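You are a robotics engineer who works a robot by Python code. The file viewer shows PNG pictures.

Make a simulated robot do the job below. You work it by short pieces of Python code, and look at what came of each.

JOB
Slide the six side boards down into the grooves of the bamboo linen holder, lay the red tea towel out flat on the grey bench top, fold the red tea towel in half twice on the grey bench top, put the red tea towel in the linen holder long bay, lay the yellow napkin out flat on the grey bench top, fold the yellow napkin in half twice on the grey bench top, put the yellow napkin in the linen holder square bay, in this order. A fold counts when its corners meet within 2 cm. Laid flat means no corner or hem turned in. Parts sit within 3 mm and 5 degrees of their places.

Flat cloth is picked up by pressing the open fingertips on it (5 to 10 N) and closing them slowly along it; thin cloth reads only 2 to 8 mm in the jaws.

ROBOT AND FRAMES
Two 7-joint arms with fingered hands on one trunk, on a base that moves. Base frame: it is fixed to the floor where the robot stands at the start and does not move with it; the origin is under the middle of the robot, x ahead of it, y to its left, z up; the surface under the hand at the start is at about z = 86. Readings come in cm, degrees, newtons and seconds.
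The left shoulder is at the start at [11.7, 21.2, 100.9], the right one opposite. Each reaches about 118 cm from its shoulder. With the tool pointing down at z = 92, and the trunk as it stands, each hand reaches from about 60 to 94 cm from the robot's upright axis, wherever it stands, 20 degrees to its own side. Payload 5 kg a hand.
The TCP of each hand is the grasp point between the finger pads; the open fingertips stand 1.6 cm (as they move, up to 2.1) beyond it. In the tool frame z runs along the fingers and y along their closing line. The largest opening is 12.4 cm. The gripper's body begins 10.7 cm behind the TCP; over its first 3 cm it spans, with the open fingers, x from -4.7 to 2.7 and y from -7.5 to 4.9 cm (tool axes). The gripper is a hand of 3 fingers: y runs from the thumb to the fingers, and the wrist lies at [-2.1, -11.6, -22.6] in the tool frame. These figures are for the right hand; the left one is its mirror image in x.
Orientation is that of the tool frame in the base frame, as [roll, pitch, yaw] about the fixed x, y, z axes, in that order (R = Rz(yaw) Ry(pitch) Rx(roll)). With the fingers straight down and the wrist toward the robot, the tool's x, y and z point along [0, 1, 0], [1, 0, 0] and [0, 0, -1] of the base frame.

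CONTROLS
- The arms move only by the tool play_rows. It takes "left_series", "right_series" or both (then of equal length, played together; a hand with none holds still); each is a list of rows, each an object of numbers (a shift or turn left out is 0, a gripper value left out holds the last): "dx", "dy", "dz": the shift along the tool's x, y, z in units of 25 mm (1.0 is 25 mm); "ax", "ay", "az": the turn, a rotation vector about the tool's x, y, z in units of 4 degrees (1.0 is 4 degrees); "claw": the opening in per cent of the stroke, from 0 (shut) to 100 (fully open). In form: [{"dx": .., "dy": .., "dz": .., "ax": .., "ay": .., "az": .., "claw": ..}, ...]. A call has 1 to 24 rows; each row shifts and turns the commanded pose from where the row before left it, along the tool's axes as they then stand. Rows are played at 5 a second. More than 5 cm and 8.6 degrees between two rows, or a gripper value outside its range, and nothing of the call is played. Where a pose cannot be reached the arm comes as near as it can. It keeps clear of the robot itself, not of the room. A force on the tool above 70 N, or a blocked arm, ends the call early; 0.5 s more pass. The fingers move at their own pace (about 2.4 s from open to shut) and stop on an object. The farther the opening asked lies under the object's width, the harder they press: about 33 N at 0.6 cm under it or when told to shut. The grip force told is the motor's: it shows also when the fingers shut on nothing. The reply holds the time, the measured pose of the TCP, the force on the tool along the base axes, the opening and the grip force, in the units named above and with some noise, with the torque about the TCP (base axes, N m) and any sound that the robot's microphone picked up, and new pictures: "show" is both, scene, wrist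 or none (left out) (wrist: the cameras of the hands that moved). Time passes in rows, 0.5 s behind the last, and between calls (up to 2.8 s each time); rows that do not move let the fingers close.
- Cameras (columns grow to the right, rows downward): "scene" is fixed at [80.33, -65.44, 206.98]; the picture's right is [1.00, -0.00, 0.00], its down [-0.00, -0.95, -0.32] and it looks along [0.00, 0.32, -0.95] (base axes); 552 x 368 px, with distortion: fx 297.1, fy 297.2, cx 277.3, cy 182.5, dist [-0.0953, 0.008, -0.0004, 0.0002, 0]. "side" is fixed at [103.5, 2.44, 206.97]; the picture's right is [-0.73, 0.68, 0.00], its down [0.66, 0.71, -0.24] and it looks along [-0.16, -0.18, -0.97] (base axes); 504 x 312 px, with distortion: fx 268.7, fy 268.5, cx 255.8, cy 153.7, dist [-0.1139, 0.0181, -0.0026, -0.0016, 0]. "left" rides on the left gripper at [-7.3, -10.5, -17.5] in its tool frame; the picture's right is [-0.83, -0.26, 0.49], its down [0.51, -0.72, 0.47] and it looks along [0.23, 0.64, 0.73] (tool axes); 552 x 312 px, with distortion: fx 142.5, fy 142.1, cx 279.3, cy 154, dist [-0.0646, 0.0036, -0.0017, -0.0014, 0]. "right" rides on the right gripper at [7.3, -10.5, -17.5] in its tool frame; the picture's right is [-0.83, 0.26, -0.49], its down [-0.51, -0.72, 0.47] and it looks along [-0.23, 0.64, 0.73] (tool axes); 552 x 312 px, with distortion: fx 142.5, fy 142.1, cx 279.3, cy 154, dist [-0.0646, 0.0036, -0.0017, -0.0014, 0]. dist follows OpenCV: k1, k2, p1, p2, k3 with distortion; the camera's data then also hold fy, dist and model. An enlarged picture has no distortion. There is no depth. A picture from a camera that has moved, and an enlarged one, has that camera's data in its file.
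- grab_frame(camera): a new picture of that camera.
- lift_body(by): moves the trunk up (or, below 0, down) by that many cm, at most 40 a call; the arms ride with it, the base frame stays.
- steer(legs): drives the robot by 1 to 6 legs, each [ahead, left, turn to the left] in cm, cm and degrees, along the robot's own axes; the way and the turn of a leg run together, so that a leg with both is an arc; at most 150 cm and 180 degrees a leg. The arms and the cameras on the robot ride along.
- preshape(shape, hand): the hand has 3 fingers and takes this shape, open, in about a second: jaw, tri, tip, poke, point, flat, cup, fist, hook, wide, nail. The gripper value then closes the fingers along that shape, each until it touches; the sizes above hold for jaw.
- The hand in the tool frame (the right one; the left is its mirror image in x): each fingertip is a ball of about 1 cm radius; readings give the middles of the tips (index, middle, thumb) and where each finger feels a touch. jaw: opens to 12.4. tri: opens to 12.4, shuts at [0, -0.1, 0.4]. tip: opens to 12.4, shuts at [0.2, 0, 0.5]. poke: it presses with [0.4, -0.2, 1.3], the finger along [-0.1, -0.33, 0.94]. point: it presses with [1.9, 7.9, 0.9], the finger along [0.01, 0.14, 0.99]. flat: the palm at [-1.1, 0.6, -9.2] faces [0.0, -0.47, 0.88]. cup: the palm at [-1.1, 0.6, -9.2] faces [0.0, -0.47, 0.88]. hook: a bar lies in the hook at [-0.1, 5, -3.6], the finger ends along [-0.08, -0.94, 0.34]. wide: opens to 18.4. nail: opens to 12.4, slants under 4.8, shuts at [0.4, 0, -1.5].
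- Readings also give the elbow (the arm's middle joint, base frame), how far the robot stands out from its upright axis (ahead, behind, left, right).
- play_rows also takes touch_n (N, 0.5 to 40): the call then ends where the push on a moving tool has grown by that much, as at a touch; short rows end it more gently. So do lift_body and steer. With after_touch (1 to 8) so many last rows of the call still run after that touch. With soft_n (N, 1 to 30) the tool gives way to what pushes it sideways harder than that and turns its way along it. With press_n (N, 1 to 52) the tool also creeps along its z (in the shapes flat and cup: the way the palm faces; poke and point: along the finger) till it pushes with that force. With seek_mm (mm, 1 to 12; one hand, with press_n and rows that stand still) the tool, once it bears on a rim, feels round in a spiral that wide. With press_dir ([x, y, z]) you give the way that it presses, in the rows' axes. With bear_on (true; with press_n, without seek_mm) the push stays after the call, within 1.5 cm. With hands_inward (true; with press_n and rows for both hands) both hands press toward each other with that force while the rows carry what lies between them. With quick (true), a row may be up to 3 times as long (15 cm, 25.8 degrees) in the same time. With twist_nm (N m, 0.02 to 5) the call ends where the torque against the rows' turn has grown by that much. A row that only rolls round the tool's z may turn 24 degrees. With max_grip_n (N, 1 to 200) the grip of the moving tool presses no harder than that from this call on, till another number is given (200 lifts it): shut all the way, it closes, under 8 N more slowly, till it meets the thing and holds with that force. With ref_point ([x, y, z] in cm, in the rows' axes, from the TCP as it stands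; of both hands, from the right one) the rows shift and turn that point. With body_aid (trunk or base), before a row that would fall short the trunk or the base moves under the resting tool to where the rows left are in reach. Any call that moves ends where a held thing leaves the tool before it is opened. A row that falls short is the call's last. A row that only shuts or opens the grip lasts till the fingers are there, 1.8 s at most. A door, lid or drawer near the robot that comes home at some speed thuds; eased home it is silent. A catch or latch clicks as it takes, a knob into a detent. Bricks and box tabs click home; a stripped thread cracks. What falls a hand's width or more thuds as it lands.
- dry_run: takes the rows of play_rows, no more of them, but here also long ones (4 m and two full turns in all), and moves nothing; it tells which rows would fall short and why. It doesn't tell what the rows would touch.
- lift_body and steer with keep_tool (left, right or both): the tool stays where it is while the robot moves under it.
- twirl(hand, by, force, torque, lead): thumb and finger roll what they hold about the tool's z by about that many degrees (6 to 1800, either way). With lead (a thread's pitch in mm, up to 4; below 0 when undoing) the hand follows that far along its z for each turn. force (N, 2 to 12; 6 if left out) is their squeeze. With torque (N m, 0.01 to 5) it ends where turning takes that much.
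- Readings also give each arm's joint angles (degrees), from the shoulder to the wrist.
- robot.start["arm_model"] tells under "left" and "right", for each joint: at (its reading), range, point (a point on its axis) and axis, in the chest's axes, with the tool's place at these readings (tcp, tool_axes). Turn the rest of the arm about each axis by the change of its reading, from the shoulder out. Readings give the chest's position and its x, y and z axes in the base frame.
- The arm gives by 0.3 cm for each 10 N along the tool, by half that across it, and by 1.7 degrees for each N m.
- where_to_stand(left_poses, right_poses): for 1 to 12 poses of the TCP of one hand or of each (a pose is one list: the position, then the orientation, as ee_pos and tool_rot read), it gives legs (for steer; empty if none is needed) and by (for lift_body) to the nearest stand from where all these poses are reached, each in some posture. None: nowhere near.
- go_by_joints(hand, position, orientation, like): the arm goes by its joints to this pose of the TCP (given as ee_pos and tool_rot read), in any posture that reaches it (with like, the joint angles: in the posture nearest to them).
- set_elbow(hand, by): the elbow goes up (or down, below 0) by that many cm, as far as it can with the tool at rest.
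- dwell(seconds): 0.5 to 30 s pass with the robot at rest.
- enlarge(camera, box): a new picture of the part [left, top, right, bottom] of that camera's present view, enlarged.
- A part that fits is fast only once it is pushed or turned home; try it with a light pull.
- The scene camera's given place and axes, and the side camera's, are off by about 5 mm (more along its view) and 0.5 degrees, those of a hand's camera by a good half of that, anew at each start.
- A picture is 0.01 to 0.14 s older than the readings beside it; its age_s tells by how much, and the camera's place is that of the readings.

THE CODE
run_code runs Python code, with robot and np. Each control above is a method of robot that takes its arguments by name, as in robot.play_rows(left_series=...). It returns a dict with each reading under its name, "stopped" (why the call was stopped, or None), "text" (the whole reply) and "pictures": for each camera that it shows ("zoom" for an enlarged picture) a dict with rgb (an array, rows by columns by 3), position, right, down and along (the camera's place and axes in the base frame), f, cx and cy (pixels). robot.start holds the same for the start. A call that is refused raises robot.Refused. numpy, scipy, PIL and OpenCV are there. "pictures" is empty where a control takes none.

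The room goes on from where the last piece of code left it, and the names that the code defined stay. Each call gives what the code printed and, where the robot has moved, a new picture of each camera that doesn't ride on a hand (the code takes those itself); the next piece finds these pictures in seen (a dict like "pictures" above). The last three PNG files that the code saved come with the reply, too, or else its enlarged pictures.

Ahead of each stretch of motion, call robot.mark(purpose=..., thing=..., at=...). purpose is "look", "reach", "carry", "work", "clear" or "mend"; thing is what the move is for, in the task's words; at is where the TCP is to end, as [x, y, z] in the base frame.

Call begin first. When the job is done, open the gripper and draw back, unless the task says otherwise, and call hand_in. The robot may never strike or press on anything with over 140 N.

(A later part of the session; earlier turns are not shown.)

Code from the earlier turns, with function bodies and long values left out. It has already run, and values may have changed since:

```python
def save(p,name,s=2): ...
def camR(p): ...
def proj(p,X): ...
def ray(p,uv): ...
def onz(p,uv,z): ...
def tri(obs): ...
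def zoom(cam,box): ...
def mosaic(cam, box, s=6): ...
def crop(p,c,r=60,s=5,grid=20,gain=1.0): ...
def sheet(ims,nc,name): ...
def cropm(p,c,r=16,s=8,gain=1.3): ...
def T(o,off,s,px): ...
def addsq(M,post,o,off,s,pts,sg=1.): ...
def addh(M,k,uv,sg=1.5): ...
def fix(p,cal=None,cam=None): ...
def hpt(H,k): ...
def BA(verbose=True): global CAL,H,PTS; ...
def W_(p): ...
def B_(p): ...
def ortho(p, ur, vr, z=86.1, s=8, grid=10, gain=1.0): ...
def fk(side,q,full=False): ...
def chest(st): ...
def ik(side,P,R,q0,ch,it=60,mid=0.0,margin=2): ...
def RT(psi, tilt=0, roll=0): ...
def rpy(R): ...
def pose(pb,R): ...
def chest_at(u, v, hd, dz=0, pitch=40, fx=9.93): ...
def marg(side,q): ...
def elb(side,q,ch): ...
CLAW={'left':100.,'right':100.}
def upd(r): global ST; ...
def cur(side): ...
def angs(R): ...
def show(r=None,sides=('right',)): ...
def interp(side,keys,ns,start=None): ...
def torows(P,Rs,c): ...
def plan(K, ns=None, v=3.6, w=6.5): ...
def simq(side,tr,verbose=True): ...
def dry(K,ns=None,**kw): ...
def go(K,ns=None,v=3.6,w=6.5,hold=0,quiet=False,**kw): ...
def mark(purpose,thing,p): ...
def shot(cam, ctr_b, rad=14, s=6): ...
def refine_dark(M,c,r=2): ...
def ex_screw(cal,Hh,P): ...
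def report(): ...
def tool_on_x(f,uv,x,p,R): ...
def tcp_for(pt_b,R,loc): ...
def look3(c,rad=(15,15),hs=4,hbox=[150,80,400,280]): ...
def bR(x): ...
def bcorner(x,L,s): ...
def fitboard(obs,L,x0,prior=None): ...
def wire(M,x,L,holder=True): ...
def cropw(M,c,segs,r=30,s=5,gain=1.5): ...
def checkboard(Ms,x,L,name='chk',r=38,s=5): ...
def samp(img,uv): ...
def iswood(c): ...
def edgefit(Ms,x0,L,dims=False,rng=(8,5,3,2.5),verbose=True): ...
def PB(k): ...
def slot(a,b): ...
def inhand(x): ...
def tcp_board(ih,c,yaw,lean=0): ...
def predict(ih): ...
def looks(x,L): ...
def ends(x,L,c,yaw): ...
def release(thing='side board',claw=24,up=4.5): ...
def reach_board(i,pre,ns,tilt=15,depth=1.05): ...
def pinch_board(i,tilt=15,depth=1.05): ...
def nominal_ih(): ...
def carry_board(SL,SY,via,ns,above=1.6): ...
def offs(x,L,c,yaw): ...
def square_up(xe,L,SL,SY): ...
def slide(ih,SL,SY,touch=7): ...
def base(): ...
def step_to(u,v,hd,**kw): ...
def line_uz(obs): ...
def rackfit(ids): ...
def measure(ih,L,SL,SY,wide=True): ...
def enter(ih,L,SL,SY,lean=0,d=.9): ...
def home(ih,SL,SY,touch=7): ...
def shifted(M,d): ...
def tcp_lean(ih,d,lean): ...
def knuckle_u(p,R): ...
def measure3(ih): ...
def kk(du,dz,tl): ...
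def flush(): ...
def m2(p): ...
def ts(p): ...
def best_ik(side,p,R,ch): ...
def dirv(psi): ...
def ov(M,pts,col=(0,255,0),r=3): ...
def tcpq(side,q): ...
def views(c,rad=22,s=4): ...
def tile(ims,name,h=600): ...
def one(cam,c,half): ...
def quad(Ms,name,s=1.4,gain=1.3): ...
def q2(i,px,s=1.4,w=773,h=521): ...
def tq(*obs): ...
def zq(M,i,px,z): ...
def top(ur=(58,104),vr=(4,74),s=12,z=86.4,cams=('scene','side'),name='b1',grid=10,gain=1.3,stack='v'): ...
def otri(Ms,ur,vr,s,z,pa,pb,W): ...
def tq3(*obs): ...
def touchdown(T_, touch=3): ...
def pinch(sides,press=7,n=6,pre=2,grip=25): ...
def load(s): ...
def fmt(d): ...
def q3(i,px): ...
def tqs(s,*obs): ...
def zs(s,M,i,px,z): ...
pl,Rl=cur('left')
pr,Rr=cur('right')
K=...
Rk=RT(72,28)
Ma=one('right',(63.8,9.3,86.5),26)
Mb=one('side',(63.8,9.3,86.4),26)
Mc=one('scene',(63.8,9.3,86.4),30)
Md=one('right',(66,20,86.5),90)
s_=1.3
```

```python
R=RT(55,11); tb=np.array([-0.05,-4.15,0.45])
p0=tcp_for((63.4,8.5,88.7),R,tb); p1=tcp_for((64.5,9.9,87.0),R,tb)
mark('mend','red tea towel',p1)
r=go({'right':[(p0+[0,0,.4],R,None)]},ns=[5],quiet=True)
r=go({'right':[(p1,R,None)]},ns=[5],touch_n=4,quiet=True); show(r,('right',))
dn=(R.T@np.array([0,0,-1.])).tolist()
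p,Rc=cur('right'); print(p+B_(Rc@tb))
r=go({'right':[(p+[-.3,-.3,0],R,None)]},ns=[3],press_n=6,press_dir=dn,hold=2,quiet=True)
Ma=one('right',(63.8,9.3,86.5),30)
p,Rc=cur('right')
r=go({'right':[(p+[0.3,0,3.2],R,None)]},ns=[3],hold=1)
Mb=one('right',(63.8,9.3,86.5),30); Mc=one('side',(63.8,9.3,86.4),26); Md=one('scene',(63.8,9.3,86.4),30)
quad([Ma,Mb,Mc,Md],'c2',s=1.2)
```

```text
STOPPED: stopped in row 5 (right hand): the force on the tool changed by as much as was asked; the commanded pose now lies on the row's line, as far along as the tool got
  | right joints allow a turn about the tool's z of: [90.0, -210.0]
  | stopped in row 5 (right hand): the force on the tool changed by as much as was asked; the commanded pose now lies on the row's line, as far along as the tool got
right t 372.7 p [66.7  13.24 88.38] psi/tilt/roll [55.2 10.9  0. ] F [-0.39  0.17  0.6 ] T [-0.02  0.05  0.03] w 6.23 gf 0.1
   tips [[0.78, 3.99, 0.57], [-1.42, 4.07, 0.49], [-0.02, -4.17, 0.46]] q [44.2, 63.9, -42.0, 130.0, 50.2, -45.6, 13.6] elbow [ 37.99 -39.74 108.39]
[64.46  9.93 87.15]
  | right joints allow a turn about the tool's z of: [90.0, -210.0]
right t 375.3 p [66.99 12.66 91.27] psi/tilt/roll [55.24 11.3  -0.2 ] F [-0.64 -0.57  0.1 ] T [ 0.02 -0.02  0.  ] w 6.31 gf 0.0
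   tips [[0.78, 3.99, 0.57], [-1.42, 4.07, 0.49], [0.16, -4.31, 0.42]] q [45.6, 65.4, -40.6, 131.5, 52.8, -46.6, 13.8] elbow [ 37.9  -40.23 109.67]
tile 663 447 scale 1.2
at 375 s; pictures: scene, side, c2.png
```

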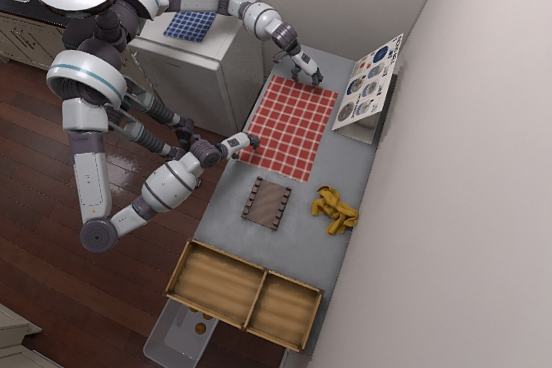

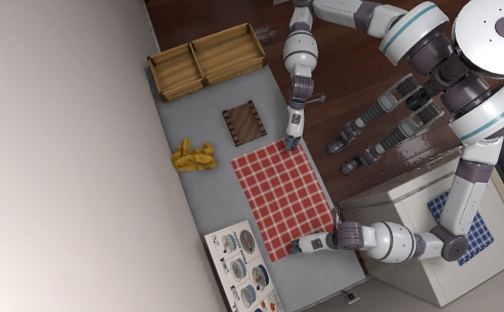

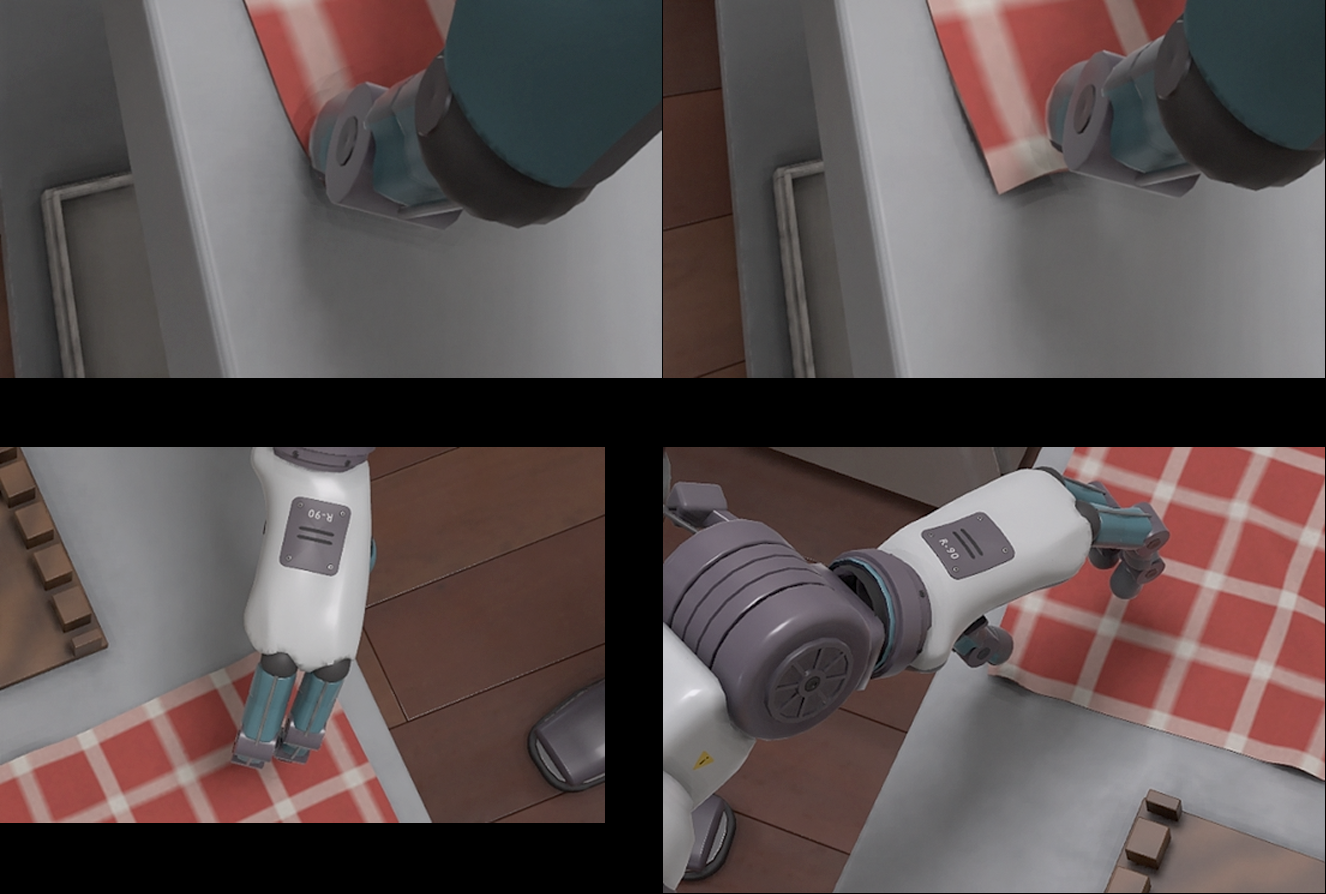

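```python
mark('reach','red tea towel',(79.8,12.4,91.5))
r=go({'right':[((79.8,12.4,91.5),RT(0,0),None)]},ns=[11],hold=3)
Ms=top((56,104),(0,68),s=10,stack='h',name='c1')
Ma=one('right',(64.5,9.5,86.5),40); Mb=one('side',(63.8,9.3,86.4),13); Mc=one('right',(82,10,86.4),50); Md=one('left',(80,57,86.4),50)
quad([Ma,Mb,Mc,Md],'c2',s=1.2)
```

```text
| right joints allow a turn about the tool's z of: [30.0, -240.0]
right t 378.1 p [79.64 12.46 91.54] psi/tilt/roll [ 0.1 -0.   0.3] F [-0.47 -0.72 -0.6 ] T [ 0.03 -0.01  0.  ] w 6.33 gf 0.1
   tips [[0.78, 3.99, 0.57], [-1.42, 4.07, 0.49], [0.16, -4.31, 0.42]] q [55.9, 42.3, -39.3, 119.8, 24.8, -92.6, 57.3] elbow [ 47.12 -26.15  99.62]
tile 663 447 scale 1.2
at 378 s; pictures: scene, side, c1.png, c2.png
```

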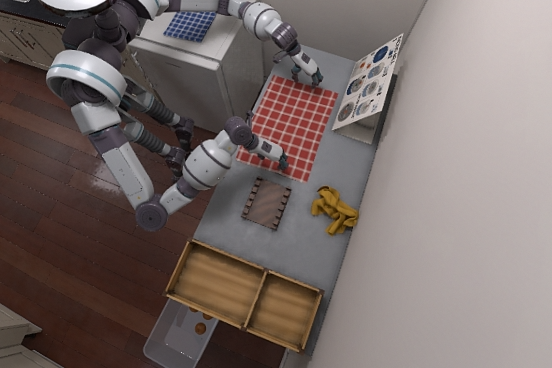

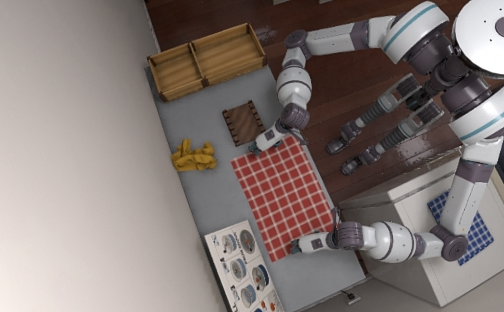

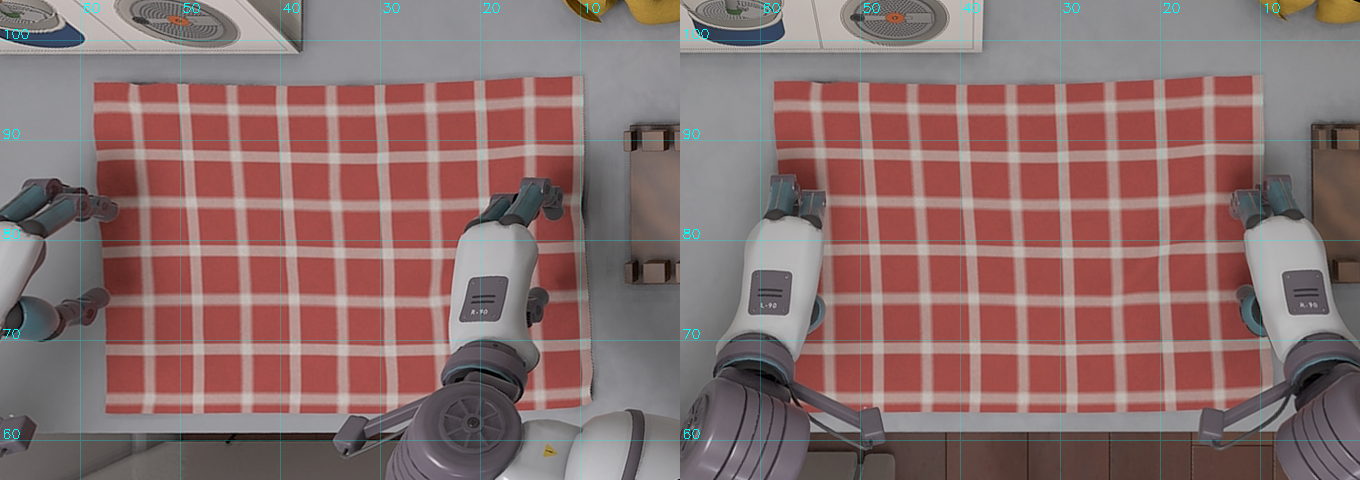

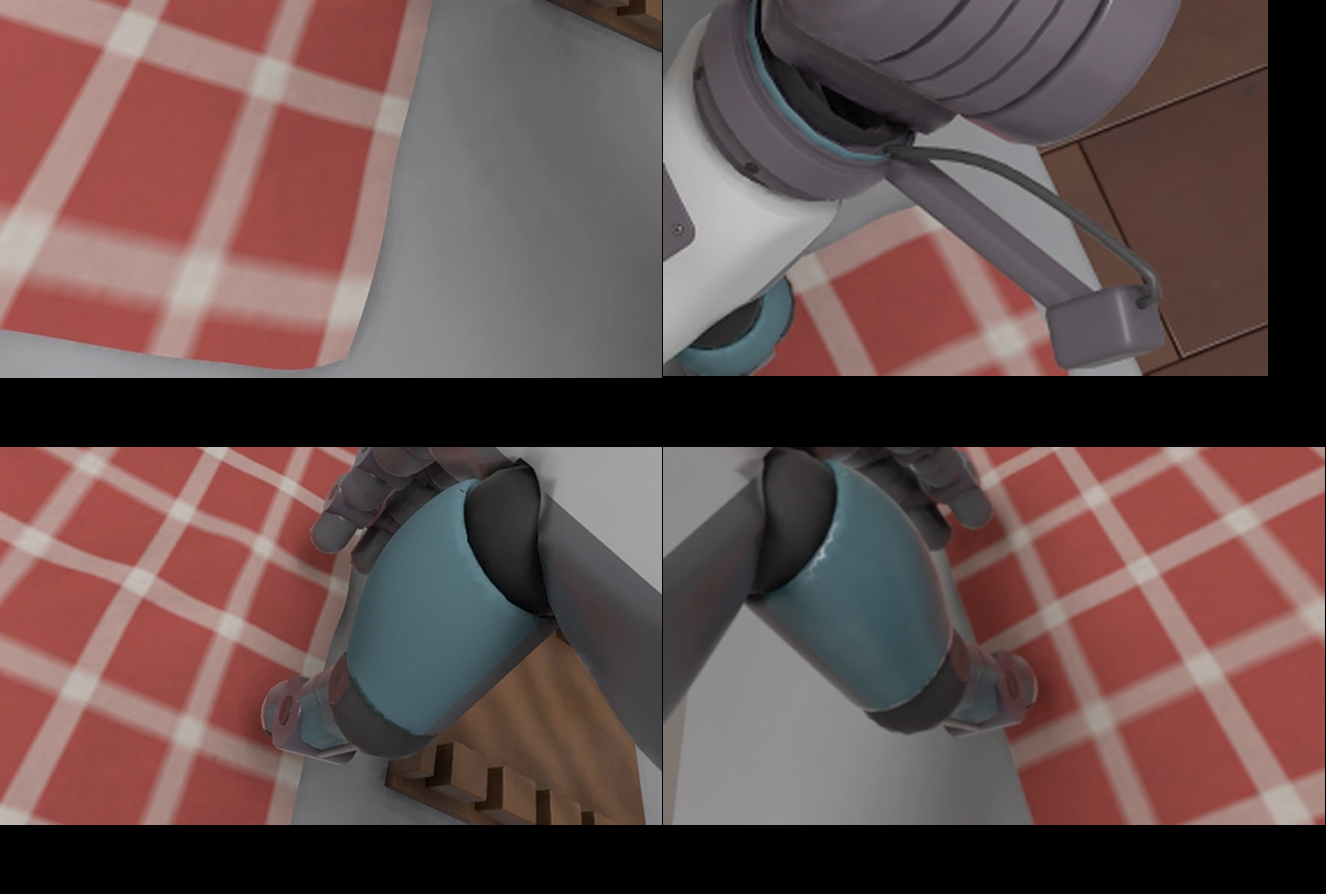

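```python
R0=RT(0,0)
mark('reach','red tea towel',(79.95,12.4,87.6))
r=go({'left':[((79.45,55.0,88.7),R0,None),((79.45,55.0,87.3),R0,None)],'right':[((79.95,12.4,88.7),R0,None),((79.95,12.4,87.3),R0,None)]},ns=[3,4],touch_n=3,quiet=True)
r=upd(robot.play_rows(left_series=[{'dx':0.}]*4,right_series=[{'dx':0.}]*4,press_n=8))
print(load('left')); print(load('right')); show(None,('left','right'))
```

```text
{'N': np.float64(6.2), 'Fy': np.float64(0.1), 'y': np.float64(1.54), 'x': np.float64(1.27), 'tilt': np.float64(0.2), 'w': 6.19, 'z': np.float64(87.65), 'tips': [[3.98, 0.48], [3.99, 0.52], [-4.19, 0.46]]}
{'N': np.float64(5.9), 'Fy': np.float64(0.6), 'y': np.float64(0.46), 'x': np.float64(-1.07), 'tilt': np.float64(0.2), 'w': 6.18, 'z': np.float64(87.62), 'tips': [[3.99, 0.57], [3.98, 0.48], [-4.22, 0.41]]}
left t 381.6 p [79.44 55.02 87.65] psi/tilt/roll [0.2 0.2 0.4] F [-0.47 -0.18  8.6 ] T [ 0.08 -0.1   0.  ] w 6.19 gf 0.2
   tips [[-0.95, 3.98, 0.48], [1.58, 3.99, 0.52], [-0.01, -4.19, 0.46]] q [62.3, 44.1, -44.8, 103.7, 38.5, -70.0, 32.3] elbow [ 28.78  76.61 103.07]
right t 381.6 p [79.74 12.45 87.62] psi/tilt/roll [ 0.   0.2 -0.1] F [-0.01  0.85  8.1 ] T [-0.06 -0.03 -0.03] w 6.18 gf 0.0
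   tips [[0.78, 3.99, 0.57], [-1.44, 3.98, 0.48], [0.04, -4.22, 0.41]] q [53.3, 41.9, -40.5, 117.5, 21.5, -88.9, 57.3] elbow [ 45.92 -26.17  98.37]
at 382 s; pictures: scene, side
```

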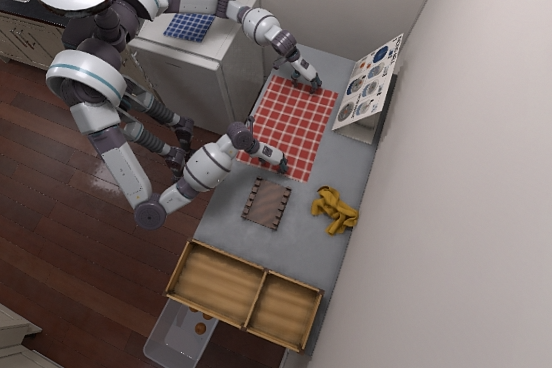

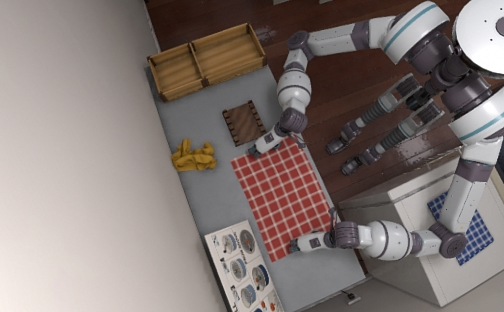

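```python
mark('work','red tea towel',(79.8,12.4,87.6))
ok=pinch(('left','right'),press=8,n=10,pre=0,grip=15); print(ok)
Ms=top((56,104),(0,68),s=10,stack='h',name='c1')
Ma=one('left',(79.4,54,87.5),55); Mb=one('right',(79.8,13,87.5),55)
quad([Ma,Mb],'c2',s=1.2)
```

```text
stop: stopped in row 3 (right hand): the held thing left the tool; the comma [2.76, 4.41]
left t 387.2 p [79.58 55.09 87.52] psi/tilt/roll [0.4 0.7 0.2] F [0.58 0.44 8.2 ] T [-0.06 -0.08  0.01] w 1.26 gf 15.0
   tips [[-0.83, 1.09, 0.34], [1.47, 1.22, 0.28], [-0.04, -0.81, 0.09]] q [62.0, 44.1, -44.6, 103.7, 38.3, -69.6, 32.3] elbow [ 28.51  76.73 102.51]
right t 387.2 p [79.79 12.31 87.45] psi/tilt/roll [-0.1  0.7  0.1] F [ 1.87 -0.67  7.5 ] T [ 0.04 -0.06 -0.01] w 0.97 gf 14.8
   tips [[0.96, 1.17, 0.43], [-1.48, 1.21, 0.25], [0.13, -0.56, 0.06]] q [52.9, 41.9, -40.3, 117.5, 21.0, -88.5, 57.4] elbow [ 45.65 -26.23  98.38]
True
tile 663 447 scale 1.2
at 387 s; pictures: scene, side, c1.png, c2.png
```

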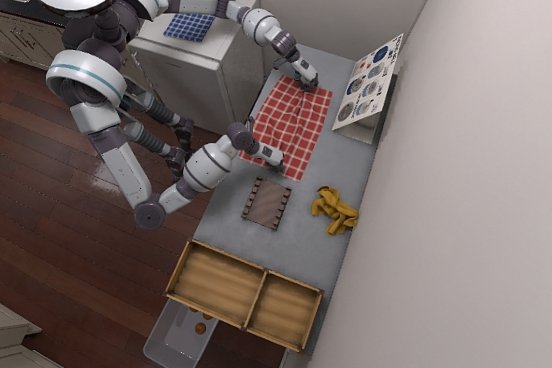

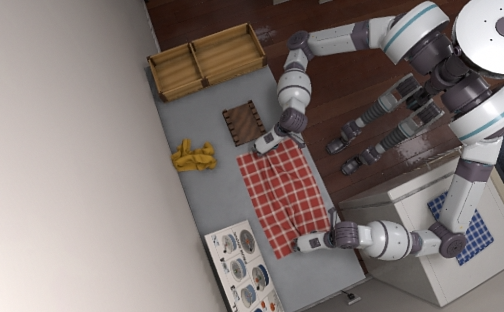

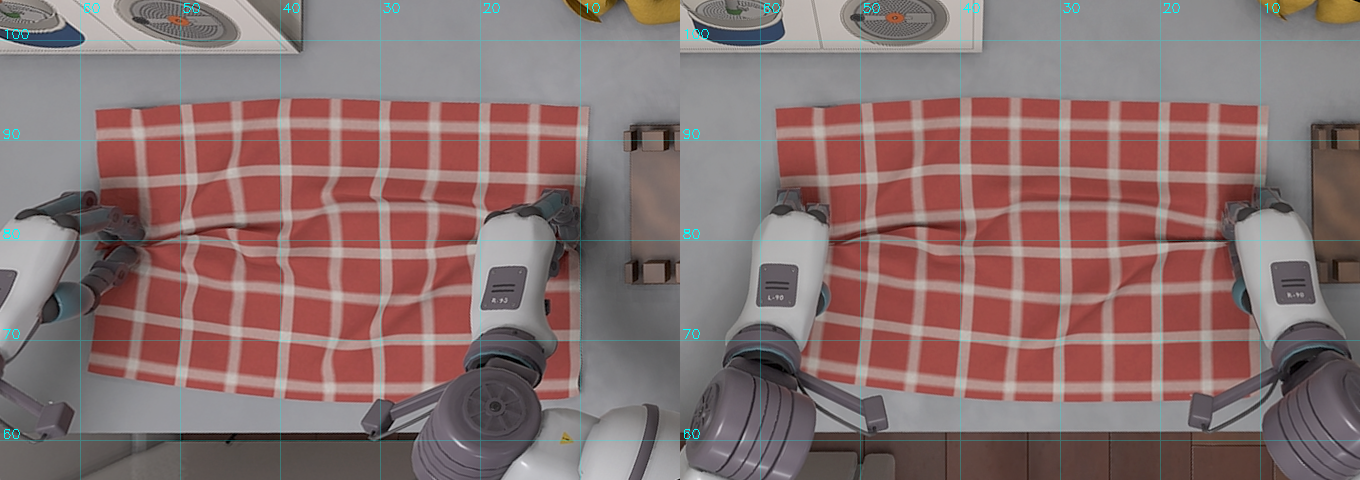

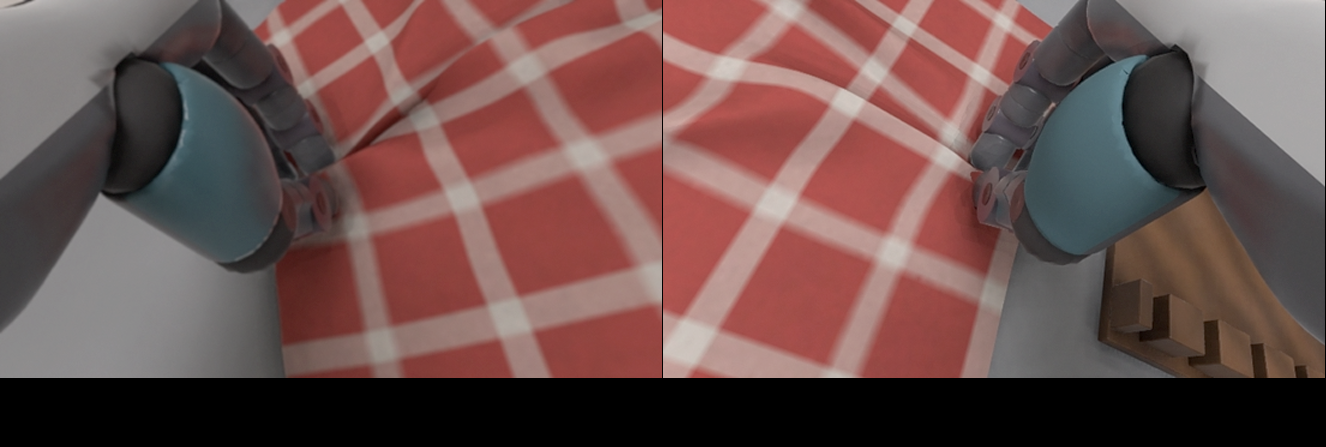

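```python
mark('mend','red tea towel',(78.9,12.4,87.6))
p,Rc=cur('right')
r=upd(robot.play_rows(right_series=[{'dz':-0.2,'claw':20.},{'dz':-0.1,'claw':32.},{'dx':0.},{'dx':0.}])); CLAW['right']=32.
r=go({'right':[((78.95,12.4,88.9),R0,None)]},ns=[2]); 
Ms=top((56,104),(0,40),s=12,stack='h',name='c1')
Mb=one('right',(79.8,13,87.5),55); Mc=one('scene',(79.8,11,87.5),24)
quad([Mb,Mc],'c2',s=1.2)
```

```text
| right joints allow a turn about the tool's z of: [90.0, -240.0]
right t 389.6 p [78.84 12.43 88.85] psi/tilt/roll [-0.1  0.3  0. ] F [0.19 0.61 0.8 ] T [-0.   -0.04  0.  ] w 3.86 gf 0.1
   tips [[0.85, 2.9, 0.58], [-1.53, 3.05, 0.47], [-0.04, -3.14, 0.44]] q [53.3, 41.9, -39.9, 119.5, 21.7, -90.9, 57.6] elbow [ 46.01 -26.34  98.4 ]
tile 663 447 scale 1.2
at 390 s; pictures: scene, side, c1.png, c2.png
```

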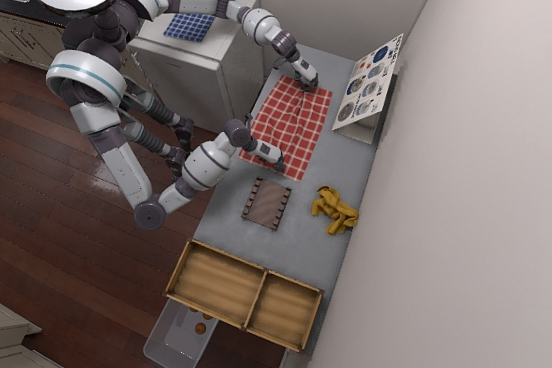

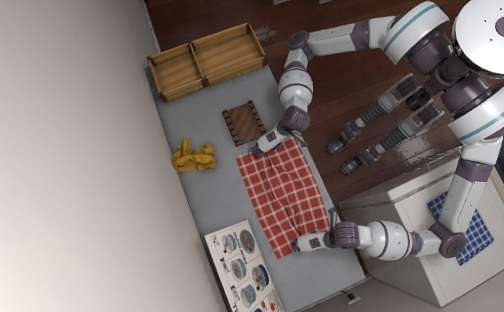

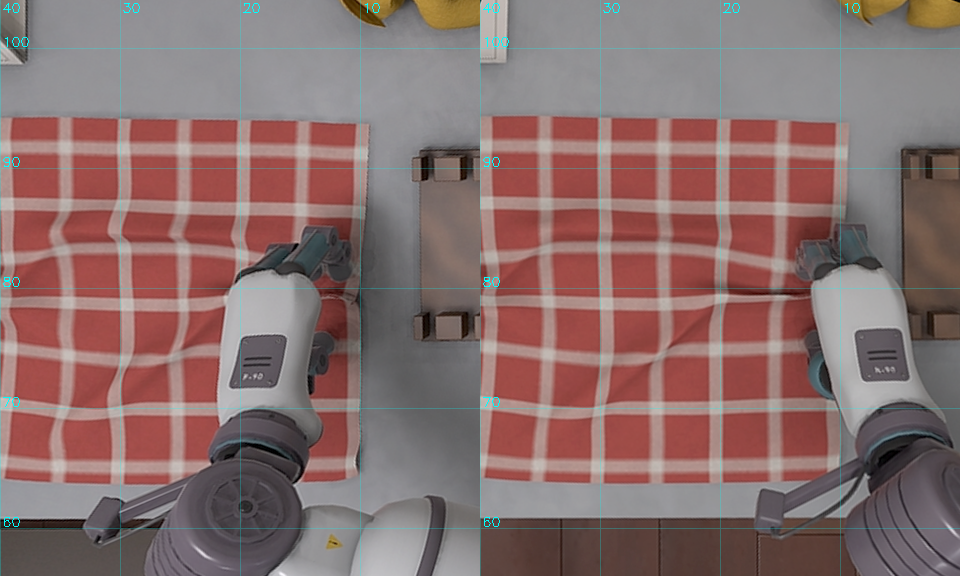

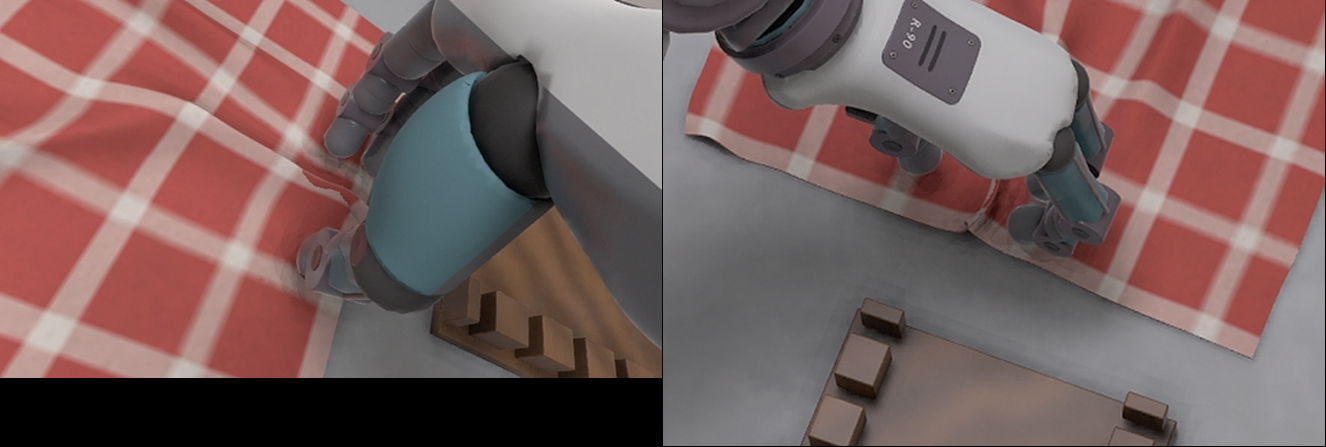

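```python
r=go({'right':[((78.95,12.4,87.3),R0,None)]},ns=[4],touch_n=3,quiet=True)
ok=pinch(('right',),press=7,n=8,pre=3,grip=15); print(ok)
Ms=top((56,104),(0,68),s=10,stack='h',name='c1')
Mb=one('right',(79.8,13,87.5),55); Mc=one('scene',(79.8,11,87.5),24)
quad([Mb,Mc],'c2',s=1.2)
```

```text
right t 394.9 p [79.12 12.5  87.62] psi/tilt/roll [ 0.3 -0.   0.3] F [-0.   -1.93  7.4 ] T [ 0.04 -0.1  -0.04] w 0.9 gf 14.8
   tips [[0.9, 1.34, 0.42], [-1.47, 1.21, 0.25], [0.19, -0.61, 0.15]] q [52.3, 41.9, -39.7, 118.4, 21.7, -89.0, 57.1] elbow [ 45.04 -26.14  98.32]
True
tile 663 447 scale 1.2
at 395 s; pictures: scene, side, c1.png, c2.png
```

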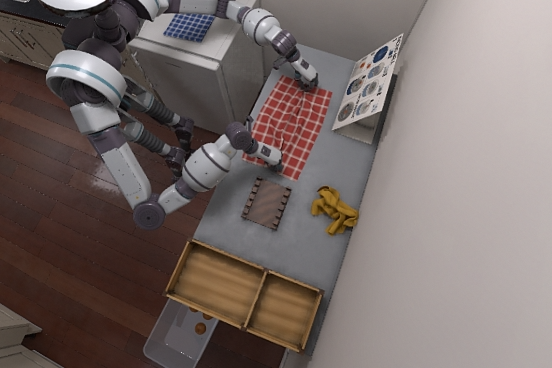

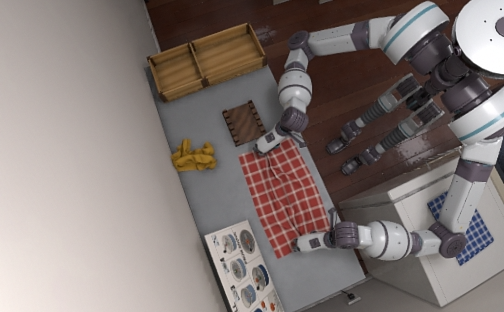

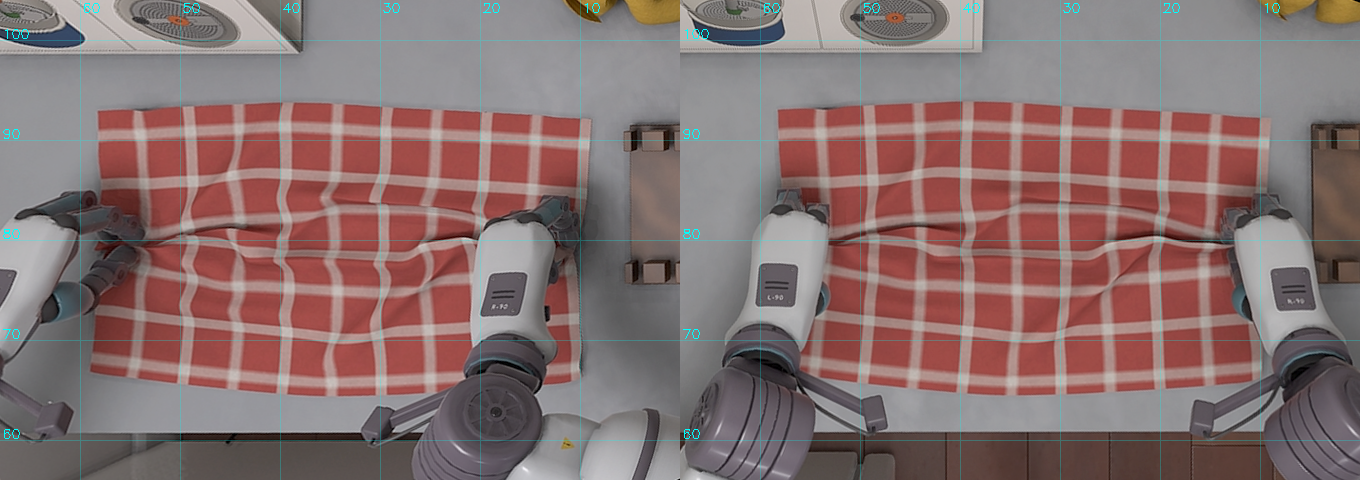

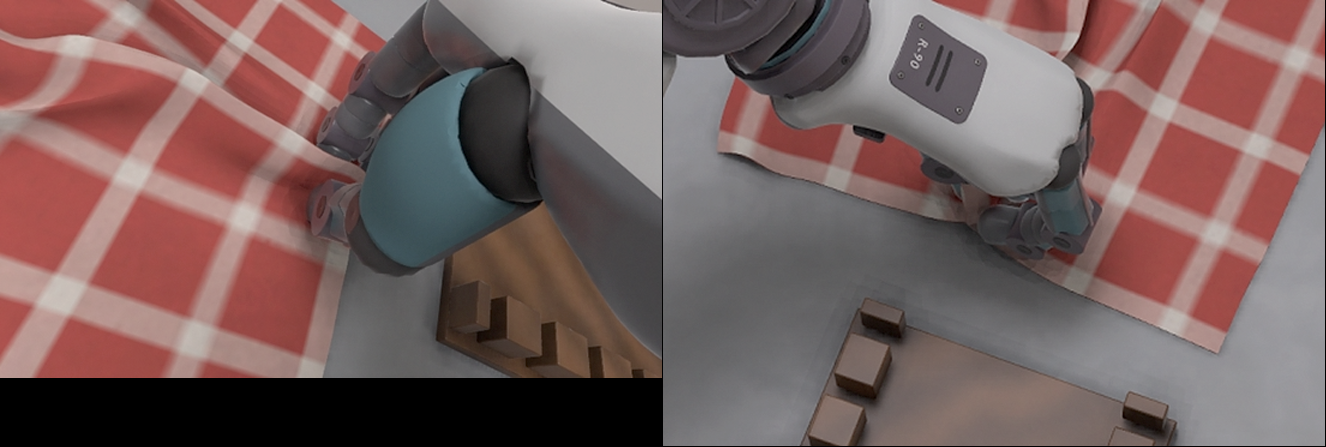

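```python
mark('work','red tea towel',(91,12.3,105.5))
K={'left':[((80,55.1,91),R0,None),((84.5,55.2,98.5),R0,None),((91,55.2,105.5),R0,None)],'right':[((79.6,12.4,91),R0,None),((84.3,12.3,98.5),R0,None),((91,12.3,105.5),R0,None)]}
r=go(K,ns=[4,5,6],hold=3)
Ma=one('left',(91,45,96),110); Mb=one('right',(91,22,96),110); Mc=one('scene',(91,34,96),60); Md=one('side',(91,34,96),56)
quad([Ma,Mb,Mc,Md],'c2',s=1.2)
```

```text
| left joints allow a turn about the tool's z of: [120.0, -160.0]
  | right joints allow a turn about the tool's z of: [120.0, -210.0]
left t 399.2 p [ 91.12  55.42 105.48] psi/tilt/roll [ 0.2  0.1 -0.2] F [-0.05  0.41  0.  ] T [-0.01  0.03  0.03] w 1.21 gf 15.3
   tips [[-0.83, 1.09, 0.34], [1.47, 1.22, 0.28], [-0.04, -0.81, 0.09]] q [82.5, 34.1, -43.1, 88.2, 46.3, -81.3, 23.8] elbow [ 41.43  72.53 110.79]
right t 399.2 p [ 91.09  12.34 104.93] psi/tilt/roll [-0.1 -0.1 -0.2] F [-0.77 -0.51 -0.2 ] T [-0.01 -0.04 -0.03] w 0.88 gf 15.0
   tips [[0.9, 1.34, 0.42], [-1.47, 1.13, 0.32], [0.11, -0.59, 0.16]] q [72.8, 36.1, -35.6, 105.2, 31.7, -98.5, 46.1] elbow [ 56.08 -20.22 105.52]
tile 663 447 scale 1.2
at 400 s; pictures: scene, side, c2.png
```

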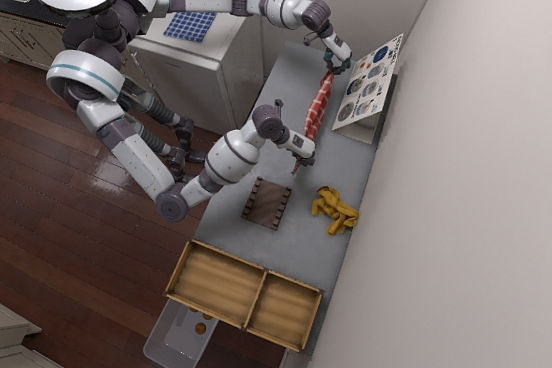

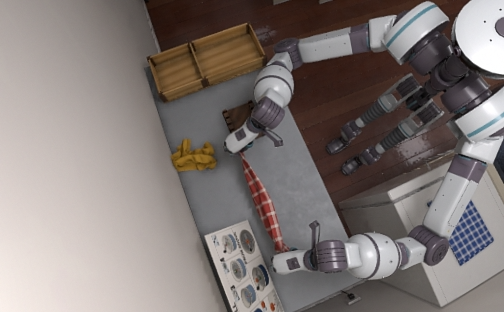

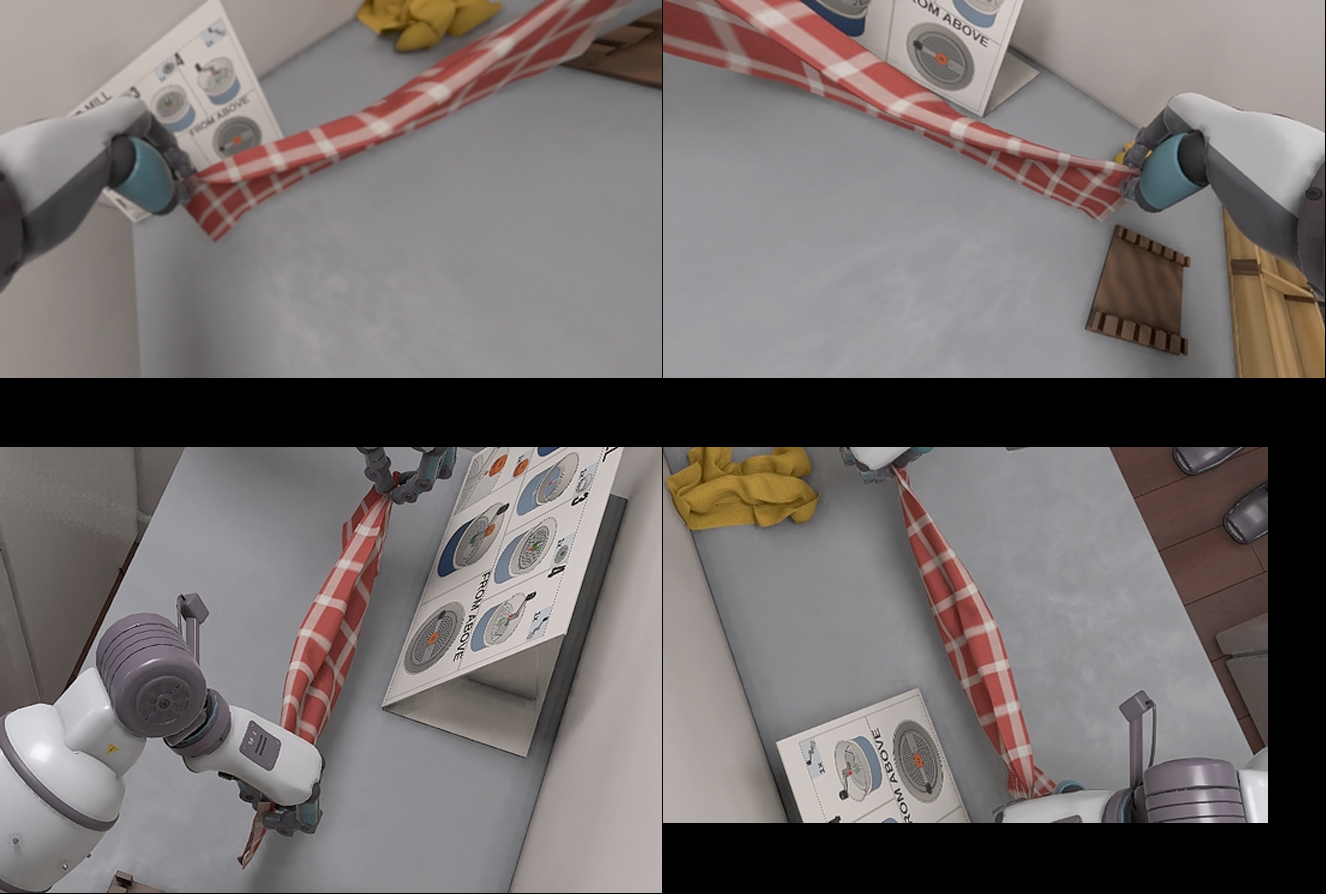

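```python
def two(u,z,t,vl=55.2,vr=12.3): return ((u,vl,z),RT(0,t),None),((u,vr,z+0.0),RT(0,t),None)
ks=[two(87.5,103.6,2),two(79,95.5,12),two(70.5,89.2,22)]
K={'left':[k[0] for k in ks],'right':[k[1] for k in ks]}
dry(K,ns=[4,8,9])
```

```text
ns [4 8 9]
left sim: max err 0.00 min margin 20 elbow zmin 108 end q [ 50.  62. -48. 124.  12. -49.  59.] elbow [ 15.61  83.5  107.6 ]
right sim: max err 0.00 min margin 8 elbow zmin 105 end q [ 58.  55. -67. 136.  -6. -87.  84.] elbow [ 44.39 -33.58 105.13]
every row is in reach
left fingertips at the last pose, as now bent (base frame): [[86.4, 24.8, 89.3], [87.3, 26.9, 89.4], [84.8, 26.2, 88.8]]
right fingertips at the last pose, as now bent (base frame): [[71.6, -13.7, 89.5], [70.5, -15.8, 89.5], [69.6, -13.8, 89.1]]
at 402 s; pictures: scene, side
```

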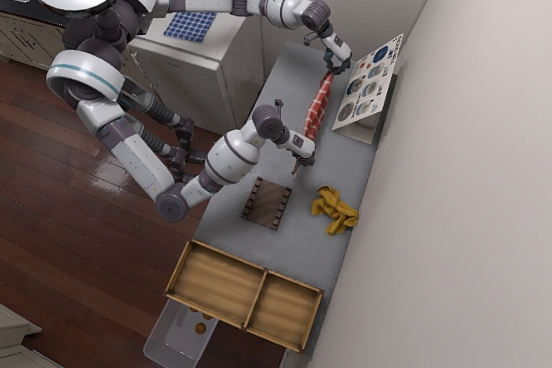

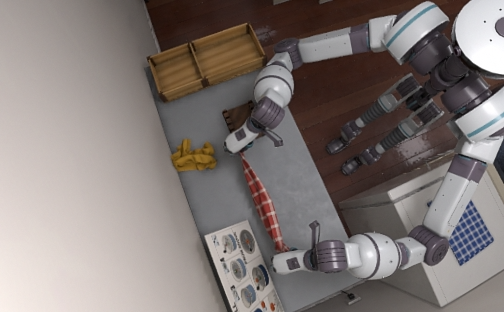

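```python
mark('work','red tea towel',(70.5,12.3,89.2))
r=go(K,ns=[4,8,9],hold=1)
Ms=top((56,104),(0,68),s=10,stack='h',name='c1')
Ma=one('left',(80,54,86.5),60); Mb=one('right',(80,13,86.5),60); Mc=one('scene',(78,12,87),26); Md=one('side',(78,56,87),24)
quad([Ma,Mb,Mc,Md],'c2',s=1.2)
```

```text
| left joints allow a turn about the tool's z of: [260.0, -130.0]
  | right joints allow a turn about the tool's z of: [110.0, -300.0]
left t 407.3 p [70.38 55.22 89.24] psi/tilt/roll [-0.08 21.6   0.22] F [-0.48  0.14  0.3 ] T [-0.02  0.02 -0.01] w 1.21 gf 15.3
   tips [[-0.83, 1.09, 0.34], [1.47, 1.22, 0.28], [-0.04, -0.81, 0.09]] q [39.9, 55.8, -35.2, 123.9, 15.6, -51.8, 47.9] elbow [ 14.    80.65 102.51]
right t 407.3 p [70.27 12.2  89.23] psi/tilt/roll [ 0.22 21.6  -0.32] F [-0.31  0.52 -0.3 ] T [-0.02 -0.03 -0.04] w 0.88 gf 15.4
   tips [[0.9, 1.34, 0.42], [-1.47, 1.13, 0.32], [0.12, -0.45, 0.13]] q [40.0, 47.7, -46.1, 136.3, -9.1, -85.9, 69.5] elbow [ 37.61 -31.14  96.9 ]
tile 663 447 scale 1.2
at 407 s; pictures: scene, side, c1.png, c2.png
```

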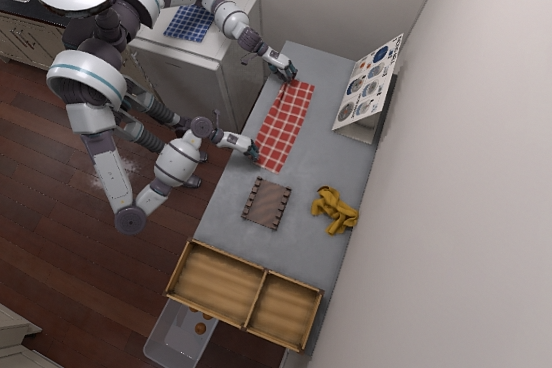

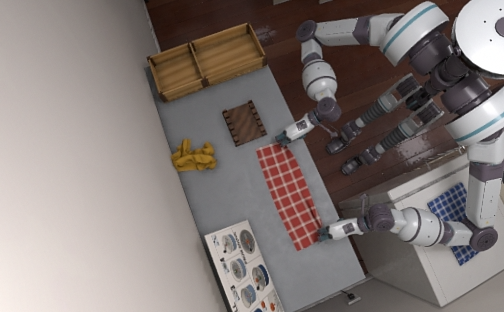

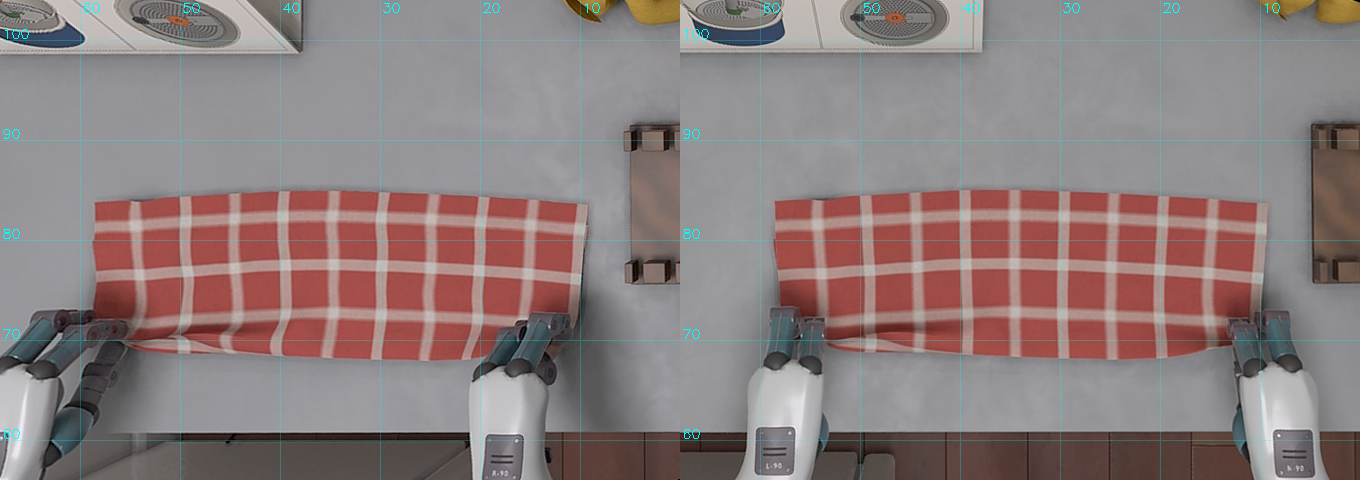

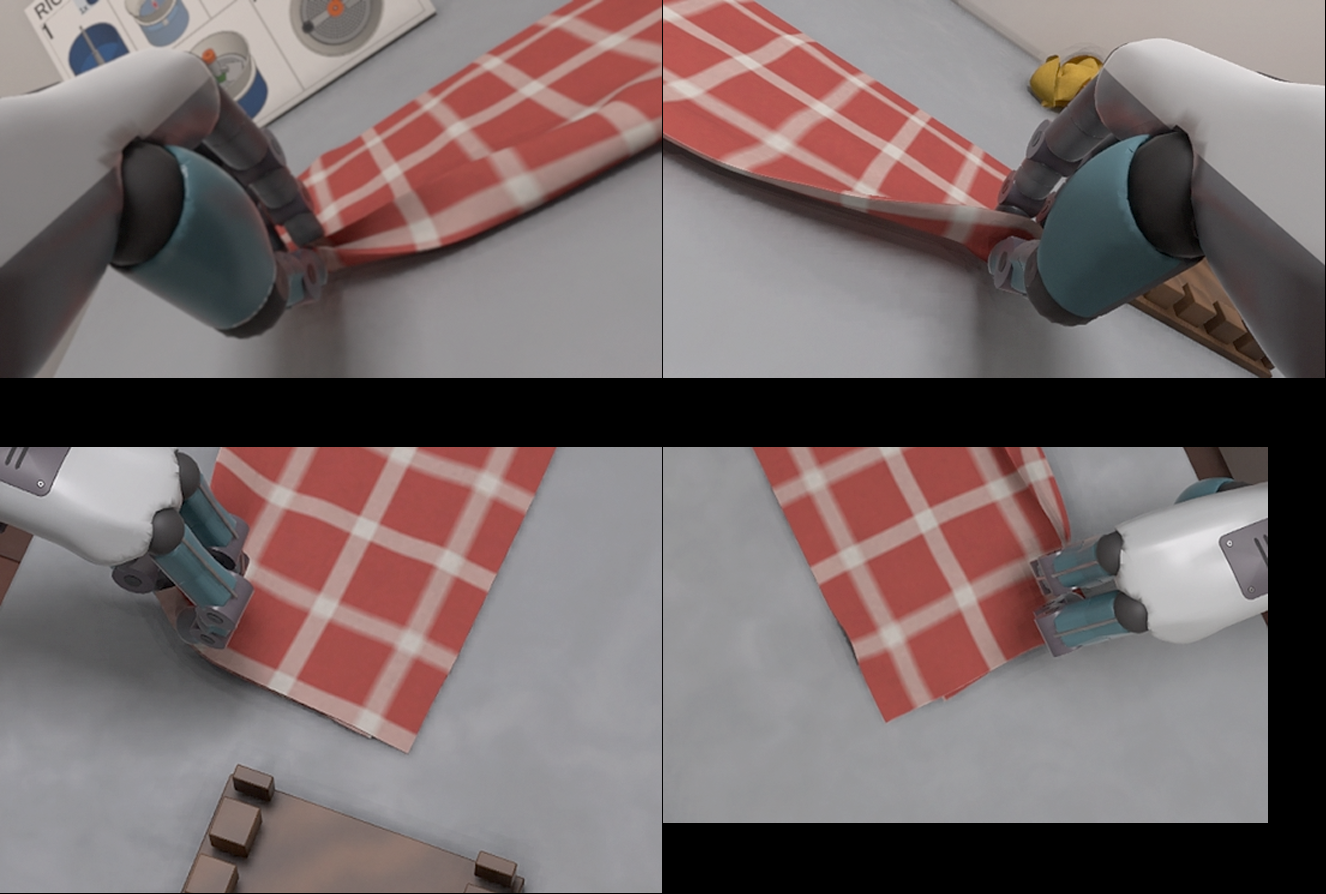

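```python
Ma=one('scene',(78,9.5,86.5),15); Mb=one('side',(78,58,86.5),13); Mc=one('side',(78,9.5,86.5),13); Md=one('scene',(78,58,86.5),15)
quad([Ma,Mb,Mc,Md],'c2',s=1.3)
```

```text
tile 718 484 scale 1.3
at 407 s; pictures: c2.png
```

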